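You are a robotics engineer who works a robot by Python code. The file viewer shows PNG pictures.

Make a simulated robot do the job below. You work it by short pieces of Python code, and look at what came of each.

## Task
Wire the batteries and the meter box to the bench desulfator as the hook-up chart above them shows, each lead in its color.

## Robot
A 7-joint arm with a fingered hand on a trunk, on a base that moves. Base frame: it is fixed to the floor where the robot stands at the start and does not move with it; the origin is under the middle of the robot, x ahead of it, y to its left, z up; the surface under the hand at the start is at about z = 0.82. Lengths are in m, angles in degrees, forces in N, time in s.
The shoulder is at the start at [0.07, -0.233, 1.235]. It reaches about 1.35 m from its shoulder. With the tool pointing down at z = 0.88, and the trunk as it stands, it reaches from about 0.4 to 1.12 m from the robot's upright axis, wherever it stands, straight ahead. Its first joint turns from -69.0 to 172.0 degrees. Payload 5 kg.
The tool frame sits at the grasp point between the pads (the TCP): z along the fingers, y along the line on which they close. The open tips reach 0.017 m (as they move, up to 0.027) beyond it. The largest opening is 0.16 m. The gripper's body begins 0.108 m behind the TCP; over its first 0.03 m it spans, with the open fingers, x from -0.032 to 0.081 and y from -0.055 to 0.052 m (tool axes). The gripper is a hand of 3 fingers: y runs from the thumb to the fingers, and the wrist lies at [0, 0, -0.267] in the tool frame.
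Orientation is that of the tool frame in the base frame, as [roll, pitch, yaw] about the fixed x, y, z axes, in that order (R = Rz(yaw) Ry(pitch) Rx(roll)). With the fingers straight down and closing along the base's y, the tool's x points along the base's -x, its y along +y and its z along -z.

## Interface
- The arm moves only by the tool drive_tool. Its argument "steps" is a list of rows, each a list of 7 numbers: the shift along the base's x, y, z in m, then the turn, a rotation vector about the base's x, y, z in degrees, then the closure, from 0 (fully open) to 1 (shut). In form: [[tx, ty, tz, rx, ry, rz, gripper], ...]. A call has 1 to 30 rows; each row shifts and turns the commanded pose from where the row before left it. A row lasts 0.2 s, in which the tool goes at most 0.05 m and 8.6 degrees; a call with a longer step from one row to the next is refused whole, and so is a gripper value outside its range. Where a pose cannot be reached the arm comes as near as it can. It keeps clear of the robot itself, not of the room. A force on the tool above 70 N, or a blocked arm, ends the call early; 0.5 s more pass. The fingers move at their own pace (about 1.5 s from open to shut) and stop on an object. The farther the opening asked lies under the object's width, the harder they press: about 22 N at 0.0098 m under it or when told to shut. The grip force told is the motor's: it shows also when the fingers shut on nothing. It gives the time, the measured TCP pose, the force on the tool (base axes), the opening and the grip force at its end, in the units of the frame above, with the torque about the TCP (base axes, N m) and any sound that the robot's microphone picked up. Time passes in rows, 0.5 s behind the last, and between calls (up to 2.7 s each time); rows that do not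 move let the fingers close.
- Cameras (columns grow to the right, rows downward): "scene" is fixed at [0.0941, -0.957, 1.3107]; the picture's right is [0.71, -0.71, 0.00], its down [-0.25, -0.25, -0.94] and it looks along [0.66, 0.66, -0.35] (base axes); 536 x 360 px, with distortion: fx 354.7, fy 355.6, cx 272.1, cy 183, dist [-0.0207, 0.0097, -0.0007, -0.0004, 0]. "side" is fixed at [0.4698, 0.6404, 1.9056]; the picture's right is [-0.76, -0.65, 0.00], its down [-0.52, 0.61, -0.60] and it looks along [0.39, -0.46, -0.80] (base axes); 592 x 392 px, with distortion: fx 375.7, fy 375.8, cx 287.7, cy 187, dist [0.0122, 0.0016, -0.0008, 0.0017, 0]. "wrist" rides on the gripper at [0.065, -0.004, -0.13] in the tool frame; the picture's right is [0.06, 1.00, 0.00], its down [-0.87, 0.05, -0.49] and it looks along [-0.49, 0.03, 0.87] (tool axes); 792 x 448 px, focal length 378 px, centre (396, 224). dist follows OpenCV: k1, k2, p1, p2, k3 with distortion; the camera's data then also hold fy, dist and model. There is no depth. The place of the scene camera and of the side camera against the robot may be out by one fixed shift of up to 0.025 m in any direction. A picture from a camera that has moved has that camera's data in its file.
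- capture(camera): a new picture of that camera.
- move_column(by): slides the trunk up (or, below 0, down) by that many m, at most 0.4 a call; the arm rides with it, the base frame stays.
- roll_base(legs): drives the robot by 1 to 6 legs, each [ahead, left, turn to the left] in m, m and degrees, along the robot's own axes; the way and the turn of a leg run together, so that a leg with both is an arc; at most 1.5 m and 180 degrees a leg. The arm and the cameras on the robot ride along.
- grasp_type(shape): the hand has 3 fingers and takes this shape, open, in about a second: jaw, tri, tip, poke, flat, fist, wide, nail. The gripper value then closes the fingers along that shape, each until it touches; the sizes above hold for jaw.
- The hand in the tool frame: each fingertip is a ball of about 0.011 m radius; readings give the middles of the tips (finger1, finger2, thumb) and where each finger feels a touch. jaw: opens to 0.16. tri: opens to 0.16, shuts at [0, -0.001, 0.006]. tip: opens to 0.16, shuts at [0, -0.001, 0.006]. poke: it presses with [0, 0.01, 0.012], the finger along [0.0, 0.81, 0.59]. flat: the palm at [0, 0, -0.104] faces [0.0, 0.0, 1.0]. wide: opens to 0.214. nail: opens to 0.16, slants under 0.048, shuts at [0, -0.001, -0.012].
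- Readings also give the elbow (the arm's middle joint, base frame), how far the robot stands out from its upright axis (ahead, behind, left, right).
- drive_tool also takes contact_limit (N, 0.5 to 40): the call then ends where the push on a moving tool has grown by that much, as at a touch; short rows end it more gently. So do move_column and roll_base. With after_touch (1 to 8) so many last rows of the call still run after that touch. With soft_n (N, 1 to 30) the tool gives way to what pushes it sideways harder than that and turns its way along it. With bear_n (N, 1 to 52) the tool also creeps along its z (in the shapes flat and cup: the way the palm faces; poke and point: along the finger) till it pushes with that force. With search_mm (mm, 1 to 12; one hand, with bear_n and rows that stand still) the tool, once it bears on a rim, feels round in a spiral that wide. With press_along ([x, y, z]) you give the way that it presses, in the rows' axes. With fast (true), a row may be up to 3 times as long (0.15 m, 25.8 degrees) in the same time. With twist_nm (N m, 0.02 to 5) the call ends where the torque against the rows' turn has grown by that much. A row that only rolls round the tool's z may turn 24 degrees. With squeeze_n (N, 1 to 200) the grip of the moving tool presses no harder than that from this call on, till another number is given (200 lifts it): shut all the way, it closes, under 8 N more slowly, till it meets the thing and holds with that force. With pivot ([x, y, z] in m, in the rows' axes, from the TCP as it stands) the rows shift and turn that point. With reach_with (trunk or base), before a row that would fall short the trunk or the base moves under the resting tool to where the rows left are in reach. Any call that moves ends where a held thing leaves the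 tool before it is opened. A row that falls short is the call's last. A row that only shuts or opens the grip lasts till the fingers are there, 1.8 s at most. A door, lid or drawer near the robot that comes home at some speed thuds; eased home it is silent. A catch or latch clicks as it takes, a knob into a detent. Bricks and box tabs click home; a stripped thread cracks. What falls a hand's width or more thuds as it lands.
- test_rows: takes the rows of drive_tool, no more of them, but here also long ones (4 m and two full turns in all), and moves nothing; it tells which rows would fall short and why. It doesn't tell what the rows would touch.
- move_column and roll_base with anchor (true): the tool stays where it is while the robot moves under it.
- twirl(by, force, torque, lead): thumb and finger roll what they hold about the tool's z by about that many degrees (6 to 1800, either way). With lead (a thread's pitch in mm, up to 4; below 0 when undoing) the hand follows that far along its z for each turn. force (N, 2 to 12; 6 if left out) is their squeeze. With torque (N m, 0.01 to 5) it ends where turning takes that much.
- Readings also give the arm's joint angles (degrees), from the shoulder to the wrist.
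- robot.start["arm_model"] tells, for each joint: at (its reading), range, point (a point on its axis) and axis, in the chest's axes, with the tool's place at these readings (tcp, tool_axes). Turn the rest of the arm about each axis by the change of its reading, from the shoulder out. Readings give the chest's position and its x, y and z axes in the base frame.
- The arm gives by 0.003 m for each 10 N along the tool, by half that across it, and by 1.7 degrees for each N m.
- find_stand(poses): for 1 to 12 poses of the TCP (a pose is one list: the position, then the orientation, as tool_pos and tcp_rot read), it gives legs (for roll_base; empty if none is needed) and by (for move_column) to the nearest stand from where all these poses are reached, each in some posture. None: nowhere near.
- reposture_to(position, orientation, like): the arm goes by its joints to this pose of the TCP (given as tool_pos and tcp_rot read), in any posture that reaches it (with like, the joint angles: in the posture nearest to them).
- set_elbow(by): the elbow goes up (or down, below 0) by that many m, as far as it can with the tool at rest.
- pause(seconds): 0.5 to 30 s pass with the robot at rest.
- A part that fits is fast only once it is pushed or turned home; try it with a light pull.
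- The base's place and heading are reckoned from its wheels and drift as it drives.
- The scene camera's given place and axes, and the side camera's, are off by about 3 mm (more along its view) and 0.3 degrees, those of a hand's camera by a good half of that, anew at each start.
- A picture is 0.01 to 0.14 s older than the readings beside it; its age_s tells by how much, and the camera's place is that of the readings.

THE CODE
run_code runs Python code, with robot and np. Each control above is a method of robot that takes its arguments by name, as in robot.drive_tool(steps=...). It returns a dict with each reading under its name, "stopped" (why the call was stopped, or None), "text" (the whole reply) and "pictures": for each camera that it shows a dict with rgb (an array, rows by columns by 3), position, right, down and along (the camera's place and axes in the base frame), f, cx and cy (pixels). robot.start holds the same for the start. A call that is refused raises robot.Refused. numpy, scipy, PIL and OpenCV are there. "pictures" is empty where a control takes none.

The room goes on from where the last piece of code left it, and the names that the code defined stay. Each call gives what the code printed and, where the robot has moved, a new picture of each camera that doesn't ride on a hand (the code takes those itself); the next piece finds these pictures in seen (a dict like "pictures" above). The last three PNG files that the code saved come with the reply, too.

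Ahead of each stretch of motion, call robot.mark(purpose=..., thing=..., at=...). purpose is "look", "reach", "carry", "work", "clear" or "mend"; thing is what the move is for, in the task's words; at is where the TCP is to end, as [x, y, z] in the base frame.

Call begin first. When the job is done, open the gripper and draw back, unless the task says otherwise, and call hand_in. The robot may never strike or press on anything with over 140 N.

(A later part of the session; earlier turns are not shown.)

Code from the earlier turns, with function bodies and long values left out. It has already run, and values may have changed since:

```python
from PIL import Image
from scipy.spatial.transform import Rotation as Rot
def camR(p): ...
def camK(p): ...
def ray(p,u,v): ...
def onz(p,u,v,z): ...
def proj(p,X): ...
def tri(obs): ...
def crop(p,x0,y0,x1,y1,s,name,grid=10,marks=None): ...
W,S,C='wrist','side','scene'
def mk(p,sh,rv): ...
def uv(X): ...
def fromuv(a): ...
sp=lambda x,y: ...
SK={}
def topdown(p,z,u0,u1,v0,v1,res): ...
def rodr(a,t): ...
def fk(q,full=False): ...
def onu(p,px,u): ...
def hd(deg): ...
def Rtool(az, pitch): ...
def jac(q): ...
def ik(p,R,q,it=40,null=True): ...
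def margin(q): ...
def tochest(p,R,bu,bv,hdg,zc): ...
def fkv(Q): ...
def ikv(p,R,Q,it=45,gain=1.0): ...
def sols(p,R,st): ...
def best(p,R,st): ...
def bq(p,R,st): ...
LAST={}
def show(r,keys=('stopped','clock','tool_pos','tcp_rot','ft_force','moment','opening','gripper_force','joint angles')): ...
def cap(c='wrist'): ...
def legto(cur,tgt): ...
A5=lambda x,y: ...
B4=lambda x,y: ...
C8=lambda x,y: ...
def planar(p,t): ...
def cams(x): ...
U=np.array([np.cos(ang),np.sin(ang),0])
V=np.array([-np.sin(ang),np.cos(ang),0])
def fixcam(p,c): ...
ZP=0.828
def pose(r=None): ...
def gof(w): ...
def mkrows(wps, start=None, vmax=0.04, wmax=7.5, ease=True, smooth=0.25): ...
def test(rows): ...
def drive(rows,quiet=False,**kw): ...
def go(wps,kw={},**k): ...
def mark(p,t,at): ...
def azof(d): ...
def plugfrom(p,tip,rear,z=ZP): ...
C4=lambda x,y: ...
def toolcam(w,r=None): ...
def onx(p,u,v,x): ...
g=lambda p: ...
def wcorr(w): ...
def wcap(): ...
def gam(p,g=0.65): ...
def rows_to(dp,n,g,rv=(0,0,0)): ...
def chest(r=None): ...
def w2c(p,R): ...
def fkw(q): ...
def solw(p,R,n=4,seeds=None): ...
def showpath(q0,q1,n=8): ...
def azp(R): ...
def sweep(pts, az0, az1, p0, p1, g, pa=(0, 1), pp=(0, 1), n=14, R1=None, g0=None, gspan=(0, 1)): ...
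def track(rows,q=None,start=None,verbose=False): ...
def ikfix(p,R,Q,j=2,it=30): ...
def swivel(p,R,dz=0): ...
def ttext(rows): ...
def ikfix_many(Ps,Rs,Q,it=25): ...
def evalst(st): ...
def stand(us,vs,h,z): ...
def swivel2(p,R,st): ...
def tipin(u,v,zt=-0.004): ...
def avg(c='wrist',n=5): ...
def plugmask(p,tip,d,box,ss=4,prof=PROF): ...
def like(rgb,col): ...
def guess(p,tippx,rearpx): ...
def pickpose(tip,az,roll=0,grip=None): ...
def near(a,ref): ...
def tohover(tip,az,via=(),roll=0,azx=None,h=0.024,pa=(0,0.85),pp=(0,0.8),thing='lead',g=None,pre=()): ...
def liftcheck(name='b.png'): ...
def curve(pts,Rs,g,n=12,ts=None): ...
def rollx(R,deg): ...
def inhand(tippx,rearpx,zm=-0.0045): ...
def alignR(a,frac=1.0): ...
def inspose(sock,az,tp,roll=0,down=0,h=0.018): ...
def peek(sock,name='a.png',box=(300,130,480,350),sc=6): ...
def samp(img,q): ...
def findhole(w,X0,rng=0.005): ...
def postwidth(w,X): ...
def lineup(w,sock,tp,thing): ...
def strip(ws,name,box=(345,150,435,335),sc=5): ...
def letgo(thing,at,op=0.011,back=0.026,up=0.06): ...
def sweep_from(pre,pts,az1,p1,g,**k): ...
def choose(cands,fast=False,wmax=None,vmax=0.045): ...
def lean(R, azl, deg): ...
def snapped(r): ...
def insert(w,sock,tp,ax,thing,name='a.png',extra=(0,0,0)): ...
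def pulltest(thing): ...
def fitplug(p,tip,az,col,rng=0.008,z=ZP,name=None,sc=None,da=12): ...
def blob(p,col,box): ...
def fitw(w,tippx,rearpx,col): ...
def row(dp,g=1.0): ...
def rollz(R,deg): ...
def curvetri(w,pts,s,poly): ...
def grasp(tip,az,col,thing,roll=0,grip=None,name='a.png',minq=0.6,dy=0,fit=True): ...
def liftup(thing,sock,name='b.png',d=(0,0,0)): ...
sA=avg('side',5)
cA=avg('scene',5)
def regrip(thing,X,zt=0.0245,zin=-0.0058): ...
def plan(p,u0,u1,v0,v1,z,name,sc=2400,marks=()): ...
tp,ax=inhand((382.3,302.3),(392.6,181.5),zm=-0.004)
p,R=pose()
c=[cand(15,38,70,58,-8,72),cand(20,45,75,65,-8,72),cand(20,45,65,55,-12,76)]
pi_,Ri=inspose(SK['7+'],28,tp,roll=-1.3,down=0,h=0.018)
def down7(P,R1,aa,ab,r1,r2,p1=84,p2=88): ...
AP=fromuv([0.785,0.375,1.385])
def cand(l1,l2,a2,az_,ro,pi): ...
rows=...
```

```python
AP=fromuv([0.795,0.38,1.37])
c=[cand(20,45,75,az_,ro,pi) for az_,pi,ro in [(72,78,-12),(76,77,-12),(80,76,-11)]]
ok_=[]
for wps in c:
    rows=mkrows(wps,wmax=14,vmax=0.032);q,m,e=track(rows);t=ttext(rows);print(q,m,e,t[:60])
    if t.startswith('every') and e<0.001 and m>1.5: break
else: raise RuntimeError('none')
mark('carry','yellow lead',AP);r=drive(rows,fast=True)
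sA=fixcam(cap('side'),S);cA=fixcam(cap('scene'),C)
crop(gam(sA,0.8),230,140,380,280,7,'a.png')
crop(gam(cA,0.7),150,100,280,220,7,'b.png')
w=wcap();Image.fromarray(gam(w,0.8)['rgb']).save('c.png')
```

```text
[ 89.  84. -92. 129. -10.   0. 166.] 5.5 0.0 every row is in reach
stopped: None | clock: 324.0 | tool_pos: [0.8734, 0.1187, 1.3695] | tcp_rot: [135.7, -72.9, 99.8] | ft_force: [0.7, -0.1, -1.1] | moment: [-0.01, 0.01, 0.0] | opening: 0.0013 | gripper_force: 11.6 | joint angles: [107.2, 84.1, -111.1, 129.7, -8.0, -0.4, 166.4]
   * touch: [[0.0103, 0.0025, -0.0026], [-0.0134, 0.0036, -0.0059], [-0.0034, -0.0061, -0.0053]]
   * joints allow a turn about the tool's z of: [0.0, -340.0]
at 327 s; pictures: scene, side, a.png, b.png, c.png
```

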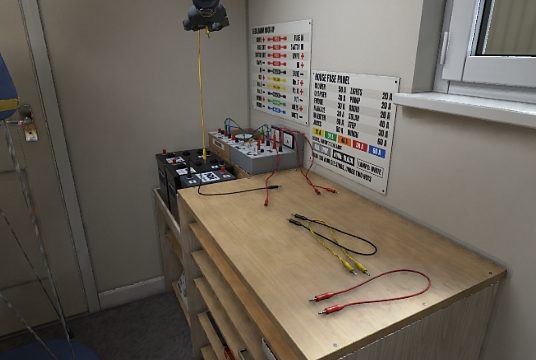

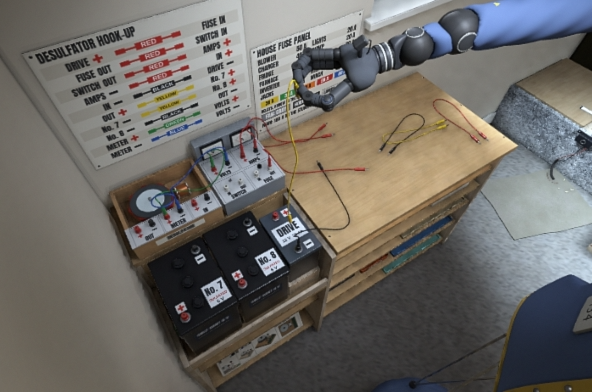

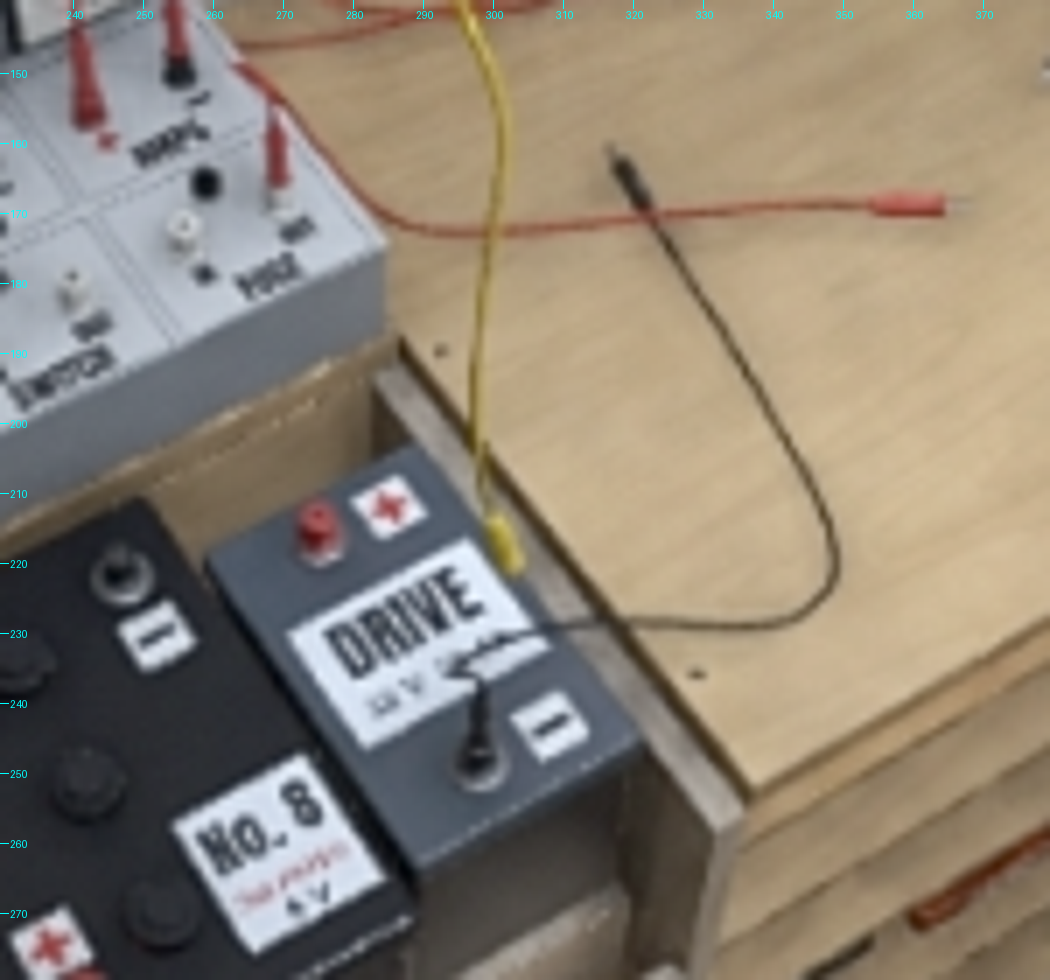

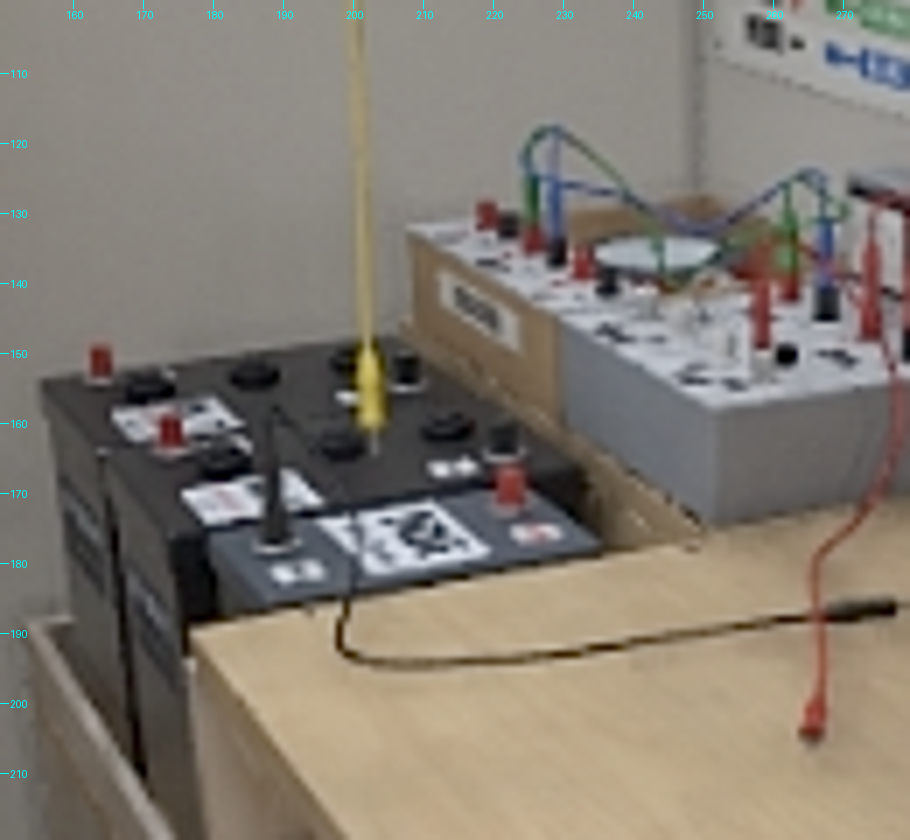

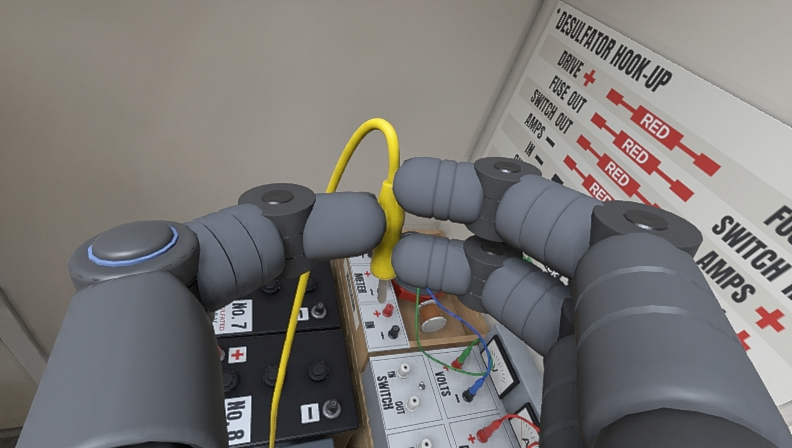

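```python
s1=avg('side',3);c1=avg('scene',3)
X,e=tri([(s1,*blob(s1,'yellow',(280,205,320,235))),(c1,*blob(c1,'yellow',(190,145,215,168)))]);print(uv(X),e,uv(pose()[0]))
p,R=pose();tp,ax=inhand((382.0,302.0),(392.3,181.5),zm=-0.004)
pi_,Ri=inspose(SK['7+'],28,tp,roll=-1.3,down=0,h=0.018)
sh=fromuv([0.785,0.425,X[2]])-X;sh[2]=0;zt=p[2]-(X[2]-0.033-0.821);print(uv(sh),zt)
P1=p+sh;P1[2]=zt;R1=rollz(Rtool(66,80),-11)
first=rows_to(P1-p,5,1.0,Rot.from_matrix(R1@R.T).as_rotvec(degrees=True))
def cand(a1,a2,a3,r1,r2,r3):
    wps=curve([P1,P1+[0,0,-0.06]+V*0.05,fromuv([0.72,0.53,1.15]),fromuv([0.675,0.69,1.03]),pi_+[0,0,0.045],pi_],[R1,rollz(Rtool(a1,80),r1),rollz(Rtool(a2,80),r2),rollz(Rtool(a3,84),r3),Ri,Ri],1.0,n=20,ts=[0,0.15,0.38,0.66,0.9,1])
    return first+mkrows(wps,start=(P1,R1),vmax=0.036,wmax=8.2)
for a in [(62,50,36,-9,-3,2),(64,55,40,-10,-5,0),(62,50,36,-12,-8,-2)]:
    rows=cand(*a);t=ttext(rows);print(len(rows),track(rows),t[:120])
```

```text
[0.773  0.4108 0.9151] [0.004, 0.004] [0.7951 0.3804 1.3695]
tip [-0.0426 -0.0027 -0.0057] skew y -1.3  z -2.6 deg
[0.012  0.0142 0.    ] 1.3083759328768498
25 (array([ 17.,   2., -60.,  81.,  56., -12.,  98.]), np.float64(6.8), np.float64(0.0)) every row is in reach
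25 (array([ 18.,   2., -62.,  81.,  58., -13.,  99.]), np.float64(6.8), np.float64(0.0)) every row is in reach
25 (array([ 17.,   1., -60.,  81.,  56., -12.,  98.]), np.float64(6.8), np.float64(0.0)) every row is in reach
at 328 s; pictures: scene, side
```

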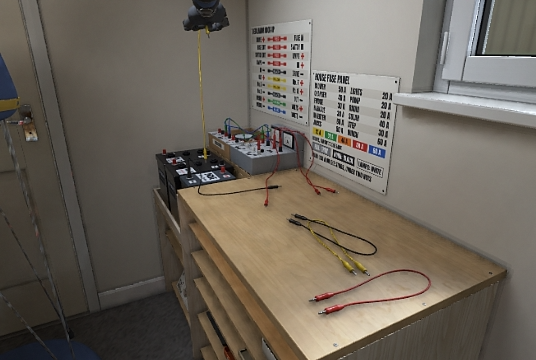

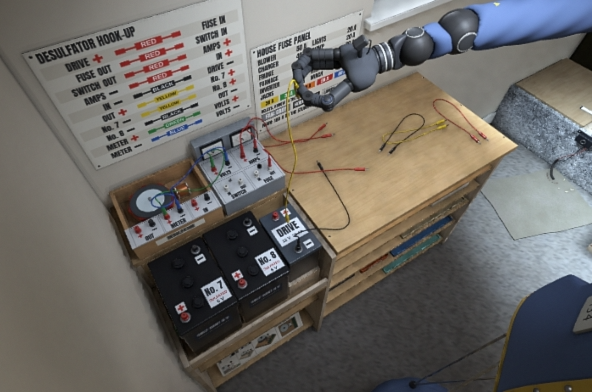

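```python
P1=p+U*0.005+V*0.008;P1[2]=zt
first=rows_to(P1-p,4,1.0,Rot.from_matrix(R1@R.T).as_rotvec(degrees=True))
rows=cand(62,50,36,-9,-3,2)
mark('carry','yellow lead',pi_);r=drive(rows)
w=peek('7+',sc=5);Image.fromarray(gam(w,0.7)['rgb']).save('b.png')
```

```text
stopped: None | clock: 333.8 | tool_pos: [0.9058, 0.549, 0.9072] | tcp_rot: [85.0, -88.6, 104.9] | ft_force: [-0.3, 0.6, -0.2] | moment: [-0.03, -0.02, 0.01] | opening: 0.0008 | gripper_force: 12.9 | joint angles: [27.9, 6.2, -78.8, 79.9, 69.8, -24.2, 106.8]
   * touch: [[0.0104, 0.0024, -0.0027], [-0.0142, 0.0026, -0.0061], [-0.0035, -0.0054, -0.0052]]
   * joints allow a turn about the tool's z of: [80.0, -290.0]
at 334 s; pictures: scene, side, a.png, b.png
```

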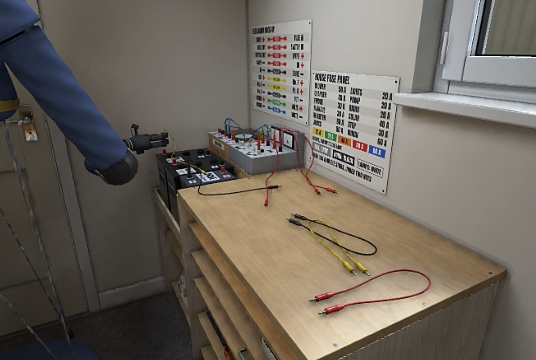

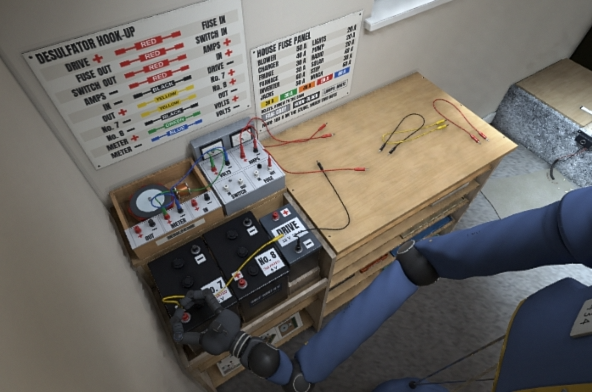

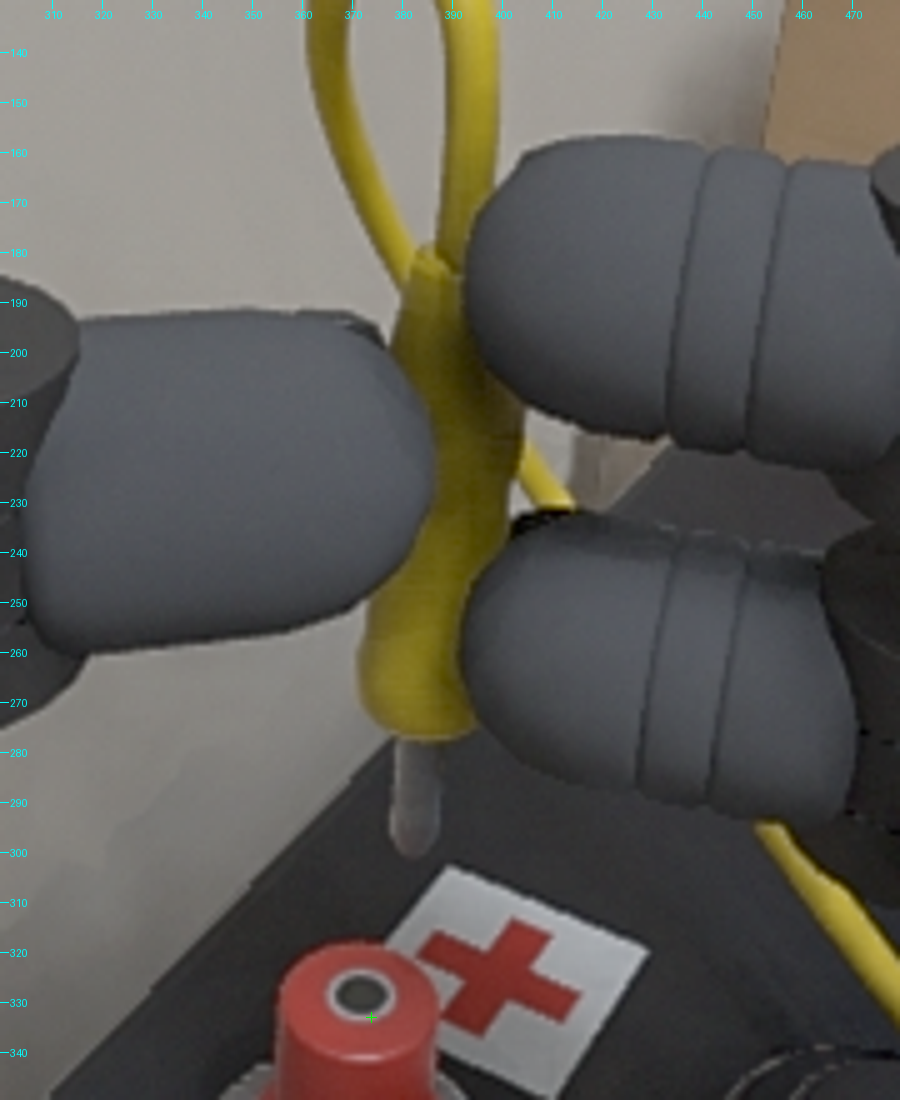

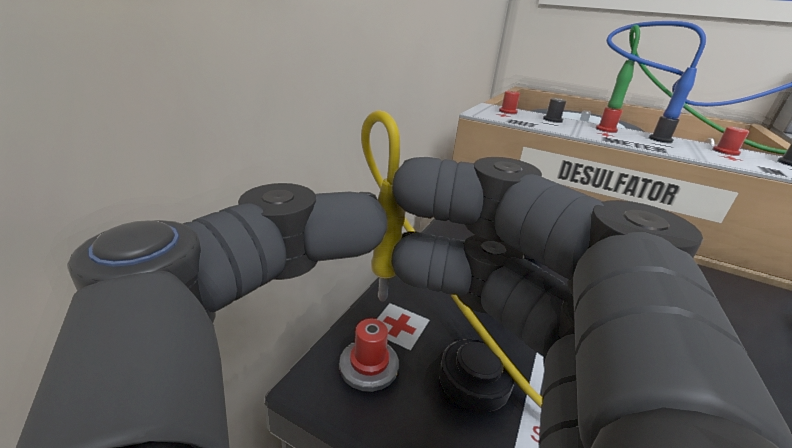

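```python
def insert(w,sock,tp,ax,thing,name='a.png',extra=(0,0,0)):
    rows=lineup(w,sock,tp,thing)
    rows[0][:3]=[float(a+b) for a,b in zip(rows[0][:3],extra)]
    drive(rows,quiet=True);ws=[wcap()]
    aw=w['R']@ax;side=aw*[1,1,0];fw=w['R'][:,2]*[1,1,0]
    r=drive(rows_to(side*0.004+[0,0,-0.008],3,1.0),contact_limit=6,squeeze_n=15);ws.append(wcap())
    if r['stopped']: strip(ws,name);print('NOT IN');return False
    r=drive(rows_to(side*0.014+fw*0.001+[0,0,-0.009],3,1.0)+rows_to([0,0,-0.013],5,1.0),contact_limit=18,squeeze_n=18);ws.append(wcap())
    ok=snapped(r)
    if not ok and not r['stopped'] and r['ft_force'][2]<15:
        r=drive(rows_to([0,0,-0.004],3,1.0),contact_limit=10);ok=snapped(r);ws.append(wcap())
    strip(ws,name,sc=4);print('SNAP' if ok else 'NO SNAP');return ok
tp,ax=inhand((382.0,300.8),(392.5,181.3),zm=-0.004)
ok=insert(w,'7+',tp,ax,'yellow lead')
sA=avg('side',5);cA=avg('scene',5)
plan(gam(sA,0.55),0.62,0.96,0.30,0.88,0.827,'b.png',sc=2200)
```

```text
tip [-0.0424 -0.0027 -0.0052] skew y -1.4  z -1.7 deg
hole [2.5 1.4 0. ] q 52 post [15.17 -0.2 ] 0.45
shift [  0.8   3.6 -15.9]
stopped: None | clock: 335.7 | tool_pos: [0.9065, 0.552, 0.8853] | tcp_rot: [80.9, -88.7, 109.2] | ft_force: [0.8, 0.9, 1.0] | moment: [0.01, 0.01, -0.04] | opening: 0.0006 | gripper_force: 15.6 | joint angles: [27.6, 5.4, -79.4, 76.4, 69.5, -22.8, 109.4]
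   * touch: [[0.0097, 0.0016, -0.0029], [-0.0137, 0.0031, -0.0051], [-0.0043, -0.0062, -0.0035]]
   * joints allow a turn about the tool's z of: [80.0, -290.0]
stopped: None | clock: 337.6 | tool_pos: [0.9078, 0.5527, 0.8682] | tcp_rot: [73.9, -89.0, 116.0] | ft_force: [0.0, -1.5, 18.1] | moment: [0.04, 0.08, -0.02] | opening: 0.0 | gripper_force: 17.4 | joint angles: [27.5, 4.8, -79.8, 73.7, 69.1, -22.0, 112.0]
   * touch: [[0.0096, 0.0029, -0.0038], [-0.0117, 0.0035, -0.0049], [-0.0041, -0.0066, -0.0048]]
   * joints allow a turn about the tool's z of: [80.0, -290.0]
   * heard: snap
SNAP
at 338 s; pictures: scene, side, a.png, b.png
```

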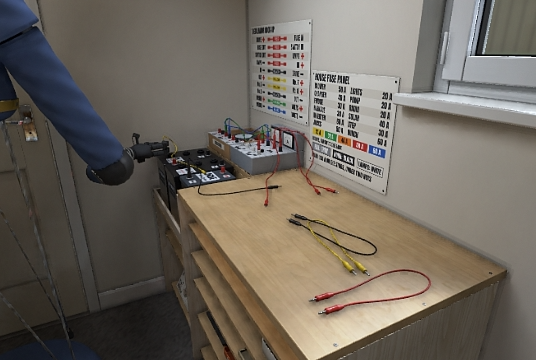

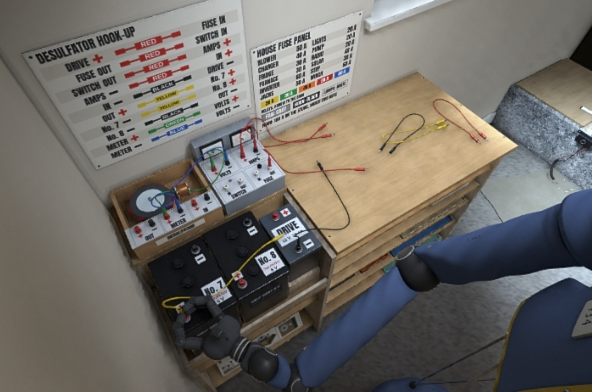

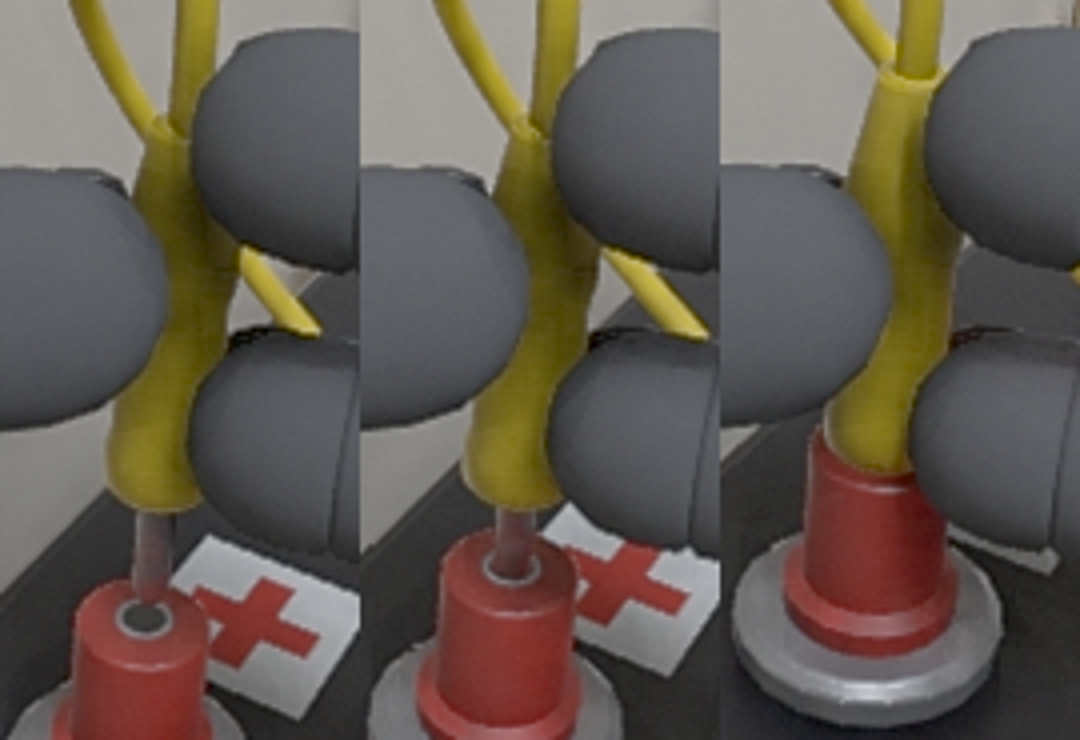

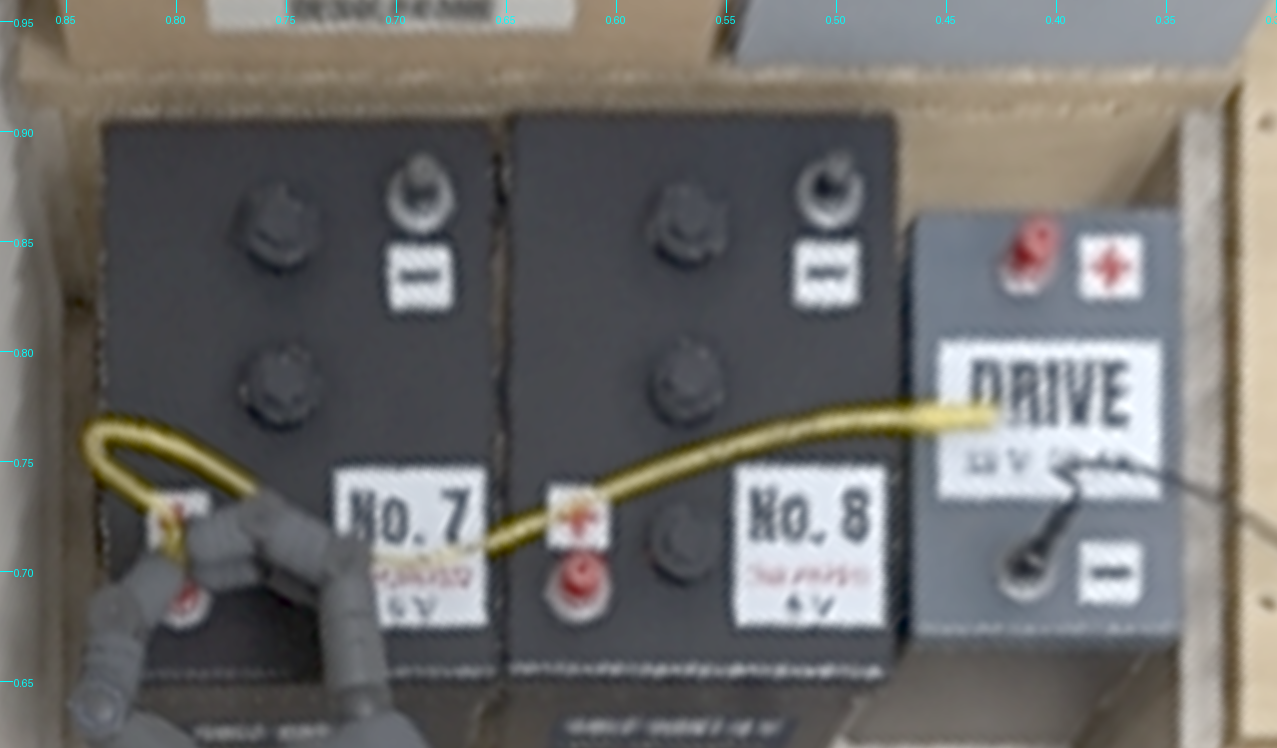

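```python
tY,aY=fromuv([0.770,0.411,ZP]),-90
pulltest('yellow lead')
OPEN=0.018
pg,_=pickpose(tY,aY)
pre=letgo('yellow lead',pg+[0,0,0.024],up=0.08)
c=[tohover(tY,aY,via=[fromuv([0.72,0.64,1.01]),fromuv([0.765,0.49,0.96])],azx=90,pre=pre,pa=pa,pp=pp)[0] for pa,pp in [((0,0.6),(0.05,0.8)),((0,0.45),(0.15,0.8))]]
rows=choose(c);r=drive(rows)
w=wcap();crop(gam(w,0.8),280,110,500,330,5,'a.png',marks=proj(w,[tY,tY-hd(aY)*0.055]));Image.fromarray(gam(w,0.8)['rgb']).save('b.png')
```

```text
pull [0.8, 2.2, -8.2] rose 0.0038 None
0 21 [ 75.  36. -99.  92. -73. -13. 172.] 0.0 0.019 would fall short: row 18 (row 18: joint 5, 7 at its end (1 is at the shoulder); short by 0.019 m and
1 22 [ 75.  36. -99.  92. -73. -13. 172.] 0.0 0.0184 would fall short: row 19 (row 19: joint 5, 7 at its end (1 is at the shoulder); short by 0.008 m and
Traceback (most recent call last):
  File "code117", line 7, in <module>
    rows=choose(c);r=drive(rows)
  File "code58", line 11, in choose
    if not res[0][0]: raise RuntimeError('no path')
                      ^^^^^^^^^^^^^^^^^^^^^^^^^^^^^
RuntimeError: no path
at 340 s; pictures: scene, side
```

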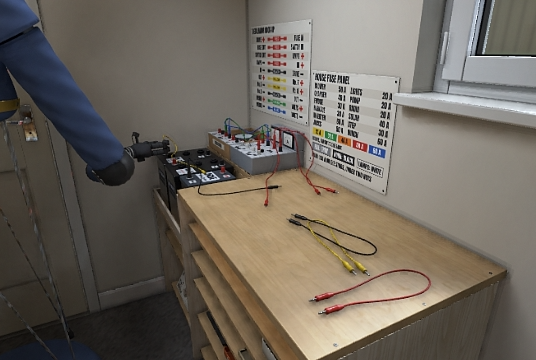

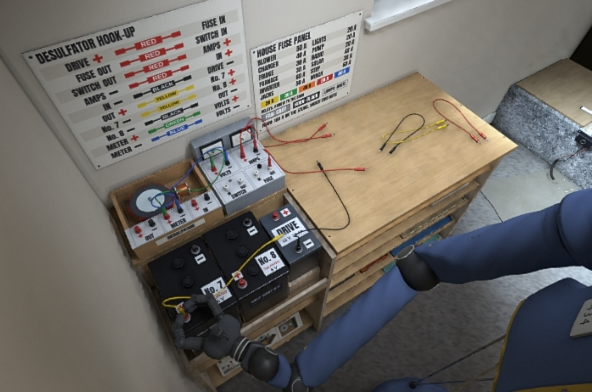

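```python
w=avg('wrist',3);crop(gam(w,0.7),340,160,440,345,6,'a.png')
print(LAST['joint angles'])
for da in (0,5,10):
    c=[tohover(tY,aY+da,via=via,azx=90,pre=pre,pa=pa,pp=pp)[0] for via in [[fromuv([0.72,0.64,1.01]),fromuv([0.765,0.49,0.96])],[fromuv([0.73,0.62,0.98])]] for pa,pp in [((0,0.6),(0.05,0.95)),((0,0.8),(0.15,1.0))]]
    for wps in c:
        rows=mkrows(wps,wmax=8.2,vmax=0.045);print(da,len(rows),track(rows),ttext(rows)[:110])
```

```text
[27.3, 5.1, -79.5, 74.8, 69.2, -22.2, 110.7]
0 20 (array([ 74.,  36., -97.,  92., -74., -13., 171.]), np.float64(0.6), np.float64(0.0)) every row is in reach
0 19 (array([ 72.,  37., -95.,  92., -75., -14., 171.]), np.float64(1.3), np.float64(0.0)) every row is in reach
0 20 (array([ 73.,  36., -96.,  92., -74., -14., 171.]), np.float64(0.9), np.float64(0.0)) every row is in reach
0 19 (array([ 72.,  37., -95.,  92., -75., -14., 171.]), np.float64(1.4), np.float64(0.0)) every row is in reach
5 20 (array([  76.,   36., -100.,   93.,  -72.,  -12.,  167.]), np.float64(4.6), np.float64(0.0)) every row is in reach
5 20 (array([ 74.,  36., -98.,  93., -73., -13., 167.]), np.float64(5.1), np.float64(0.0)) every row is in reach
5 20 (array([  76.,   36., -100.,   93.,  -72.,  -12.,  167.]), np.float64(4.8), np.float64(0.0)) every row is in reach
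5 20 (array([ 74.,  36., -98.,  93., -73., -13., 167.]), np.float64(5.2), np.float64(0.0)) every row is in reach
10 21 (array([  78.,   36., -104.,   94.,  -70.,  -11.,  164.]), np.float64(8.4), np.float64(0.0)) every row is in reach
10 20 (array([  76.,   36., -101.,   93.,  -71.,  -12.,  163.]), np.float64(9.1), np.float64(0.0)) every row is in reach
10 20 (array([  77.,   36., -103.,   94.,  -70.,  -11.,  163.]), np.float64(8.7), np.float64(0.0)) every row is in reach
10 20 (array([  76.,   36., -100.,   93.,  -72.,  -12.,  163.]), np.float64(9.2), np.float64(0.0)) every row is in reach
at 340 s; pictures: scene, side, a.png
```

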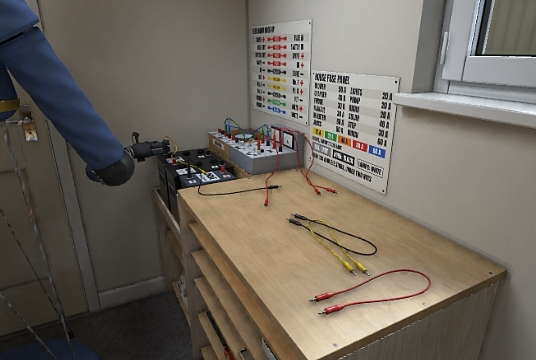

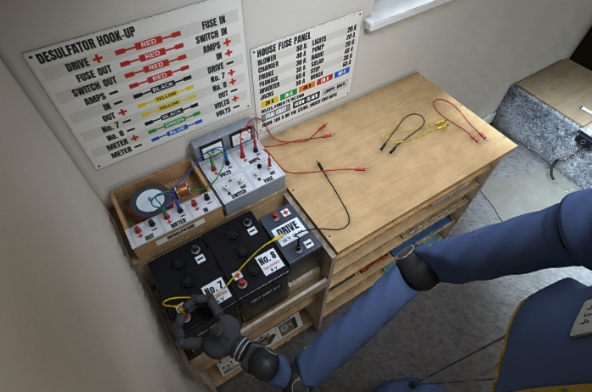

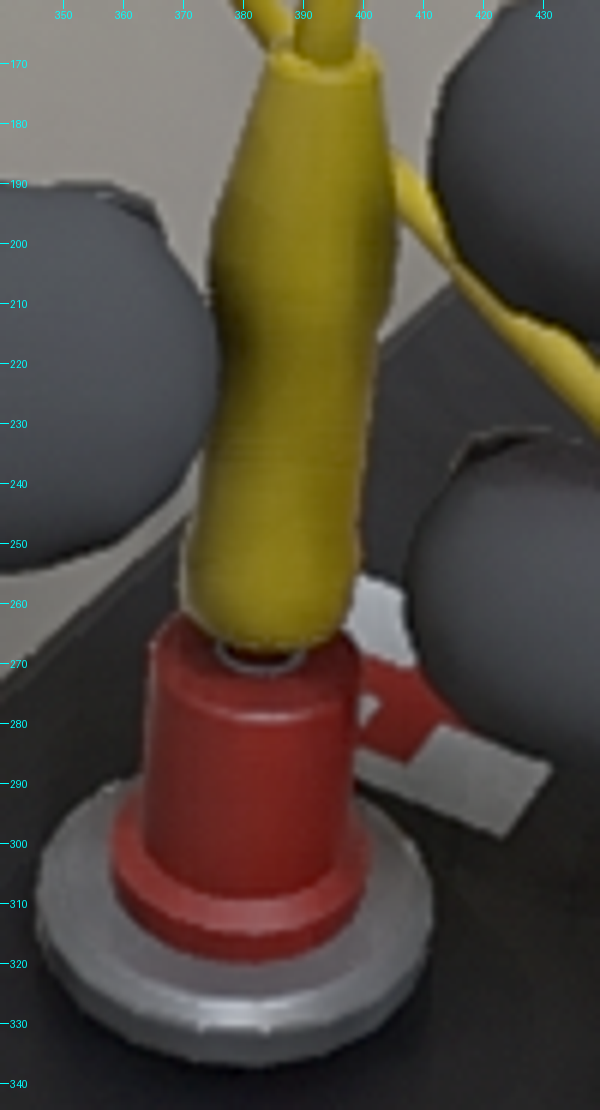

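```python
p,R=pose();print(p)
dp=hd(28)*0.0058-R[:,1]*0.0008;dp[2]=0.8745-p[2];mark('mend','yellow lead',p+dp)
drive(rows_to(dp,2,gof(0.014)),quiet=True);w0=wcap()
drive(rows_to([0,0,0],1,1.0)+rows_to([0,0,0],2,1.0),squeeze_n=19);w1=wcap()
ok=False
if LAST['opening']>0.0015 and LAST['gripper_force']>12:
    mark('work','yellow lead',p+dp-[0,0,0.004])
    r=drive(rows_to([0,0,-0.0135],6,1.0),contact_limit=19);ok=snapped(r);print(ok)
def pulltest(thing):
    mark('work',thing,pose()[0]);F=LAST['ft_force'][2];z0=pose()[0][2]
    if F>4: r=drive(rows_to([0,0,F/2700],1,1.0),quiet=True);F=r['ft_force'][2]
    r=drive(rows_to([0,0,max(F+3.5,1)/2300],2,1.0),quiet=True);print('pull',r['ft_force'],'rose',round(pose()[0][2]-z0,4),r.get('heard'));return r
w2=wcap()
if ok: pulltest('yellow lead')
strip([w1,w2,wcap()],'a.png',sc=5)
```

```text
[0.9058 0.5516 0.8718]
stopped: None | clock: 342.7 | tool_pos: [0.912, 0.5528, 0.8765] | tcp_rot: [84.9, -88.8, 105.1] | ft_force: [-0.3, 0.3, -0.2] | moment: [-0.04, 0.0, -0.01] | opening: 0.0045 | gripper_force: 4.7 | joint angles: [27.6, 4.9, -79.1, 74.7, 68.8, -22.3, 110.7]
   * mean force: [0.05, 0.24, 0.05]
   * touch: [[0.0143, 0.0031, -0.0087], [-0.0152, 0.0055, -0.0083], [0.0001, -0.0055, -0.0099]]
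   * joints allow a turn about the tool's z of: [80.0, -290.0]
at 343 s; pictures: scene, side, a.png
```

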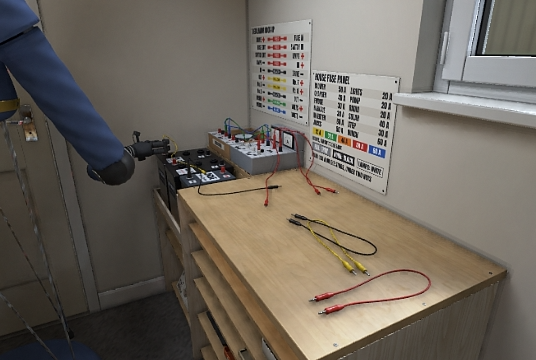

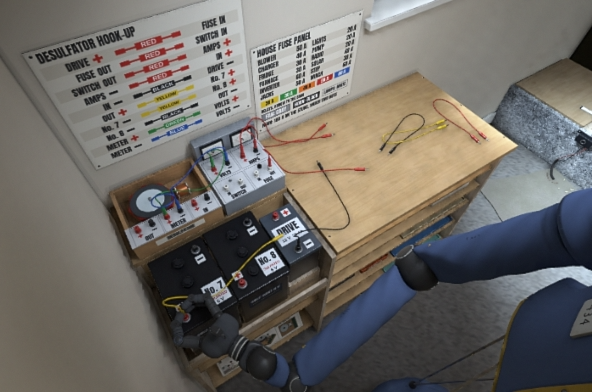

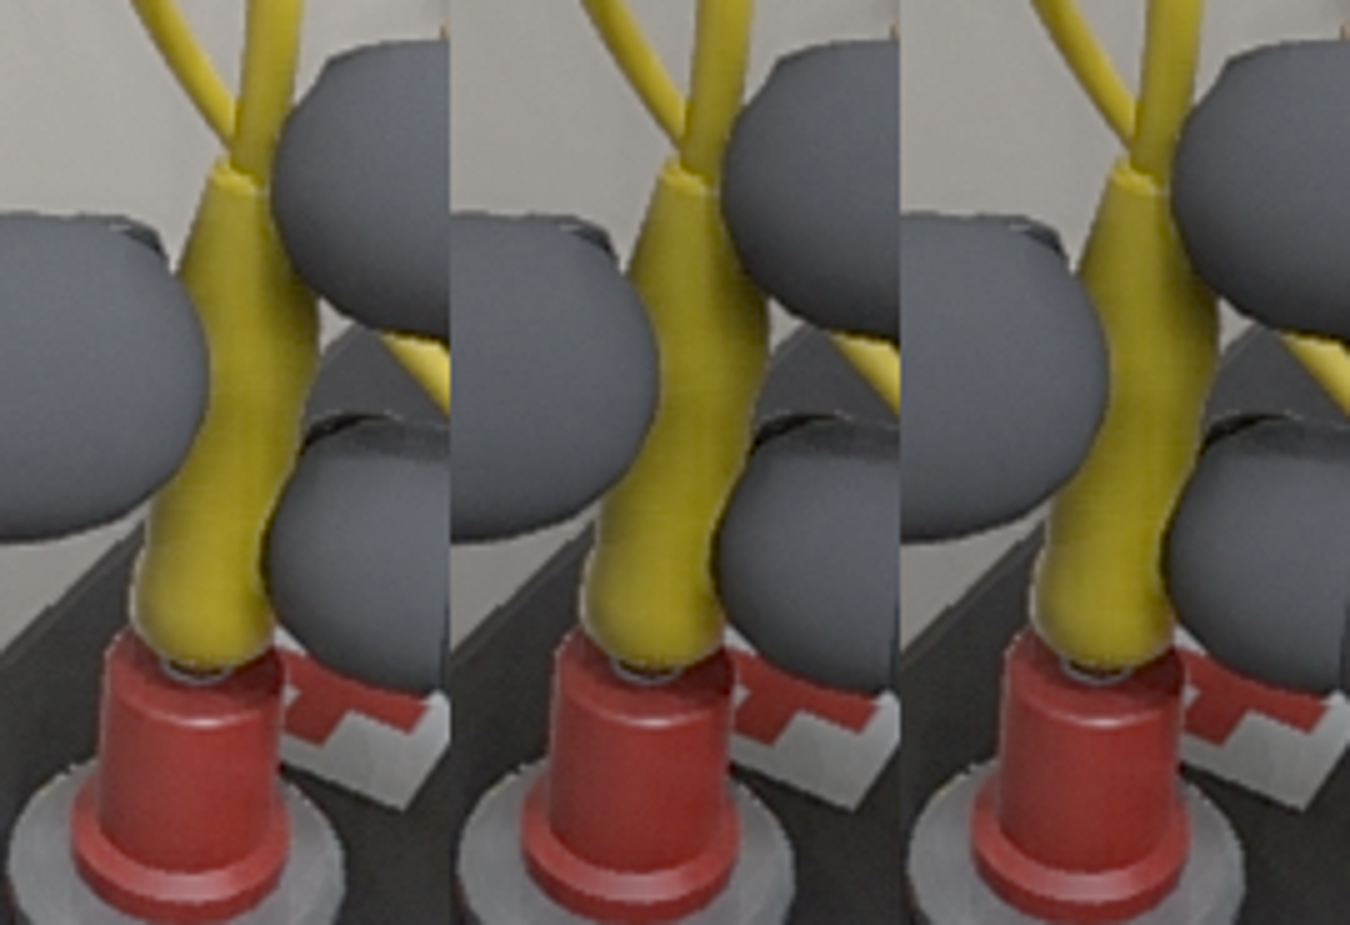

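```python
p,R=pose();mark('work','yellow lead',p-[0,0,0.004])
r=drive(rows_to(hd(28)*0.0018+[0,0,-0.0005],2,1.0)+rows_to([0,0,0],2,1.0),squeeze_n=18);w1=wcap()
ok=False
if LAST['gripper_force']>11:
    r=drive(rows_to([0,0,-0.013],6,1.0),contact_limit=19);ok=snapped(r);print(ok)
w2=wcap()
if ok: pulltest('yellow lead')
strip([w1,w2,wcap()],'a.png',sc=5)
```

```text
stopped: None | clock: 344.0 | tool_pos: [0.9128, 0.5528, 0.8758] | tcp_rot: [88.4, -88.7, 101.5] | ft_force: [-2.5, -2.2, 0.9] | moment: [-0.02, 0.0, 0.06] | opening: 0.0037 | gripper_force: 12.5 | joint angles: [27.6, 4.9, -79.0, 74.6, 68.6, -22.4, 110.7]
   * mean force: [-3.18, -0.91, 1.4]
   * touch: [[0.0138, 0.0042, -0.0095], [-0.0154, 0.0049, -0.009], [-0.0005, -0.0063, -0.0097]]
   * joints allow a turn about the tool's z of: [80.0, -290.0]
stopped: None | clock: 345.7 | tool_pos: [0.9113, 0.5539, 0.866] | tcp_rot: [93.6, -89.0, 96.4] | ft_force: [-5.5, -2.3, 14.3] | moment: [-0.09, 0.09, 0.0] | opening: 0.0037 | gripper_force: 13.0 | joint angles: [27.8, 4.6, -79.7, 73.1, 68.5, -22.3, 112.4]
   * touch: [[0.014, 0.0035, -0.009], [-0.0153, 0.0052, -0.0093], [0.0, -0.005, -0.0104]]
   * joints allow a turn about the tool's z of: [80.0, -300.0]
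False
at 346 s; pictures: scene, side, a.png
```

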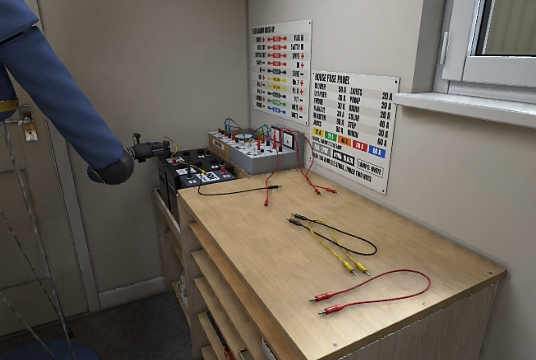

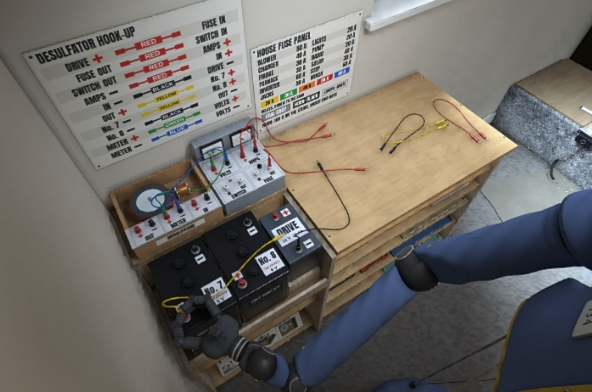

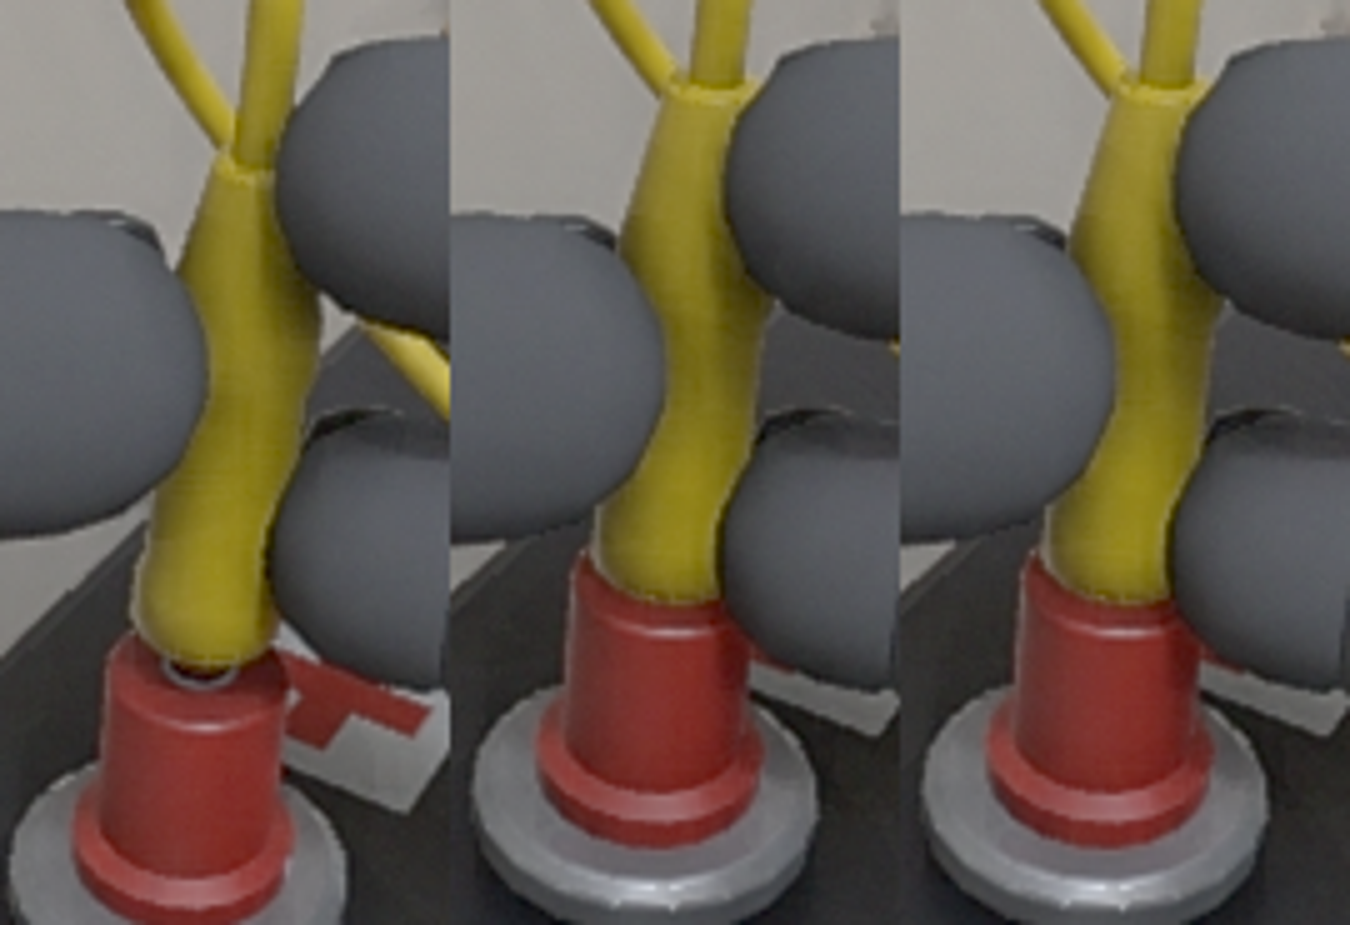

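```python
p,R=pose();mark('mend','yellow lead',p+[0,0,0.024])
drive(rows_to([0,0,0.006],1,1.0)+rows_to([0,0,0],1,gof(0.013)),quiet=True)
p,R=pose();dp=hd(28)*0.0015;dp[2]=0.8705-p[2]
drive(rows_to(dp,2,gof(0.013))+rows_to([0,0,0],1,1.0)+rows_to([0,0,0],2,1.0),squeeze_n=19);w1=wcap()
F=np.array(LAST['ft_force'])*[1,1,0]
if LAST['gripper_force']>11:
    r=drive(rows_to(F/3300+[0,0,0.008],2,1.0)+rows_to([0,0,0.013],2,1.0))
w=wcap();strip([w1,w],'a.png',sc=5)
```

```text
stopped: None | clock: 348.3 | tool_pos: [0.9151, 0.5541, 0.8711] | tcp_rot: [91.8, -89.0, 98.2] | ft_force: [-0.5, 0.2, -0.9] | moment: [-0.03, 0.02, -0.03] | opening: 0.0062 | gripper_force: 19.2 | joint angles: [27.9, 4.8, -79.4, 73.7, 68.4, -22.4, 111.8]
   * mean force: [-0.22, 0.43, 0.14]
   * touch: [[0.0144, 0.0038, -0.012], [-0.0143, 0.0045, -0.0129], [0.0003, -0.0063, -0.0112]]
   * joints allow a turn about the tool's z of: [80.0, -290.0]
stopped: None | clock: 349.5 | tool_pos: [0.9169, 0.554, 0.8925] | tcp_rot: [95.2, -88.8, 94.8] | ft_force: [0.5, 0.4, -0.2] | moment: [-0.02, 0.0, 0.03] | opening: 0.006 | gripper_force: 18.8 | joint angles: [28.1, 5.4, -78.6, 76.7, 68.5, -23.5, 109.4]
   * touch: [[0.0144, 0.0046, -0.0123], [-0.0146, 0.0051, -0.0135], [0.0, -0.0063, -0.0126]]
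   * joints allow a turn about the tool's z of: [80.0, -290.0]
   * heard: pop
at 350 s; pictures: scene, side, a.png
```

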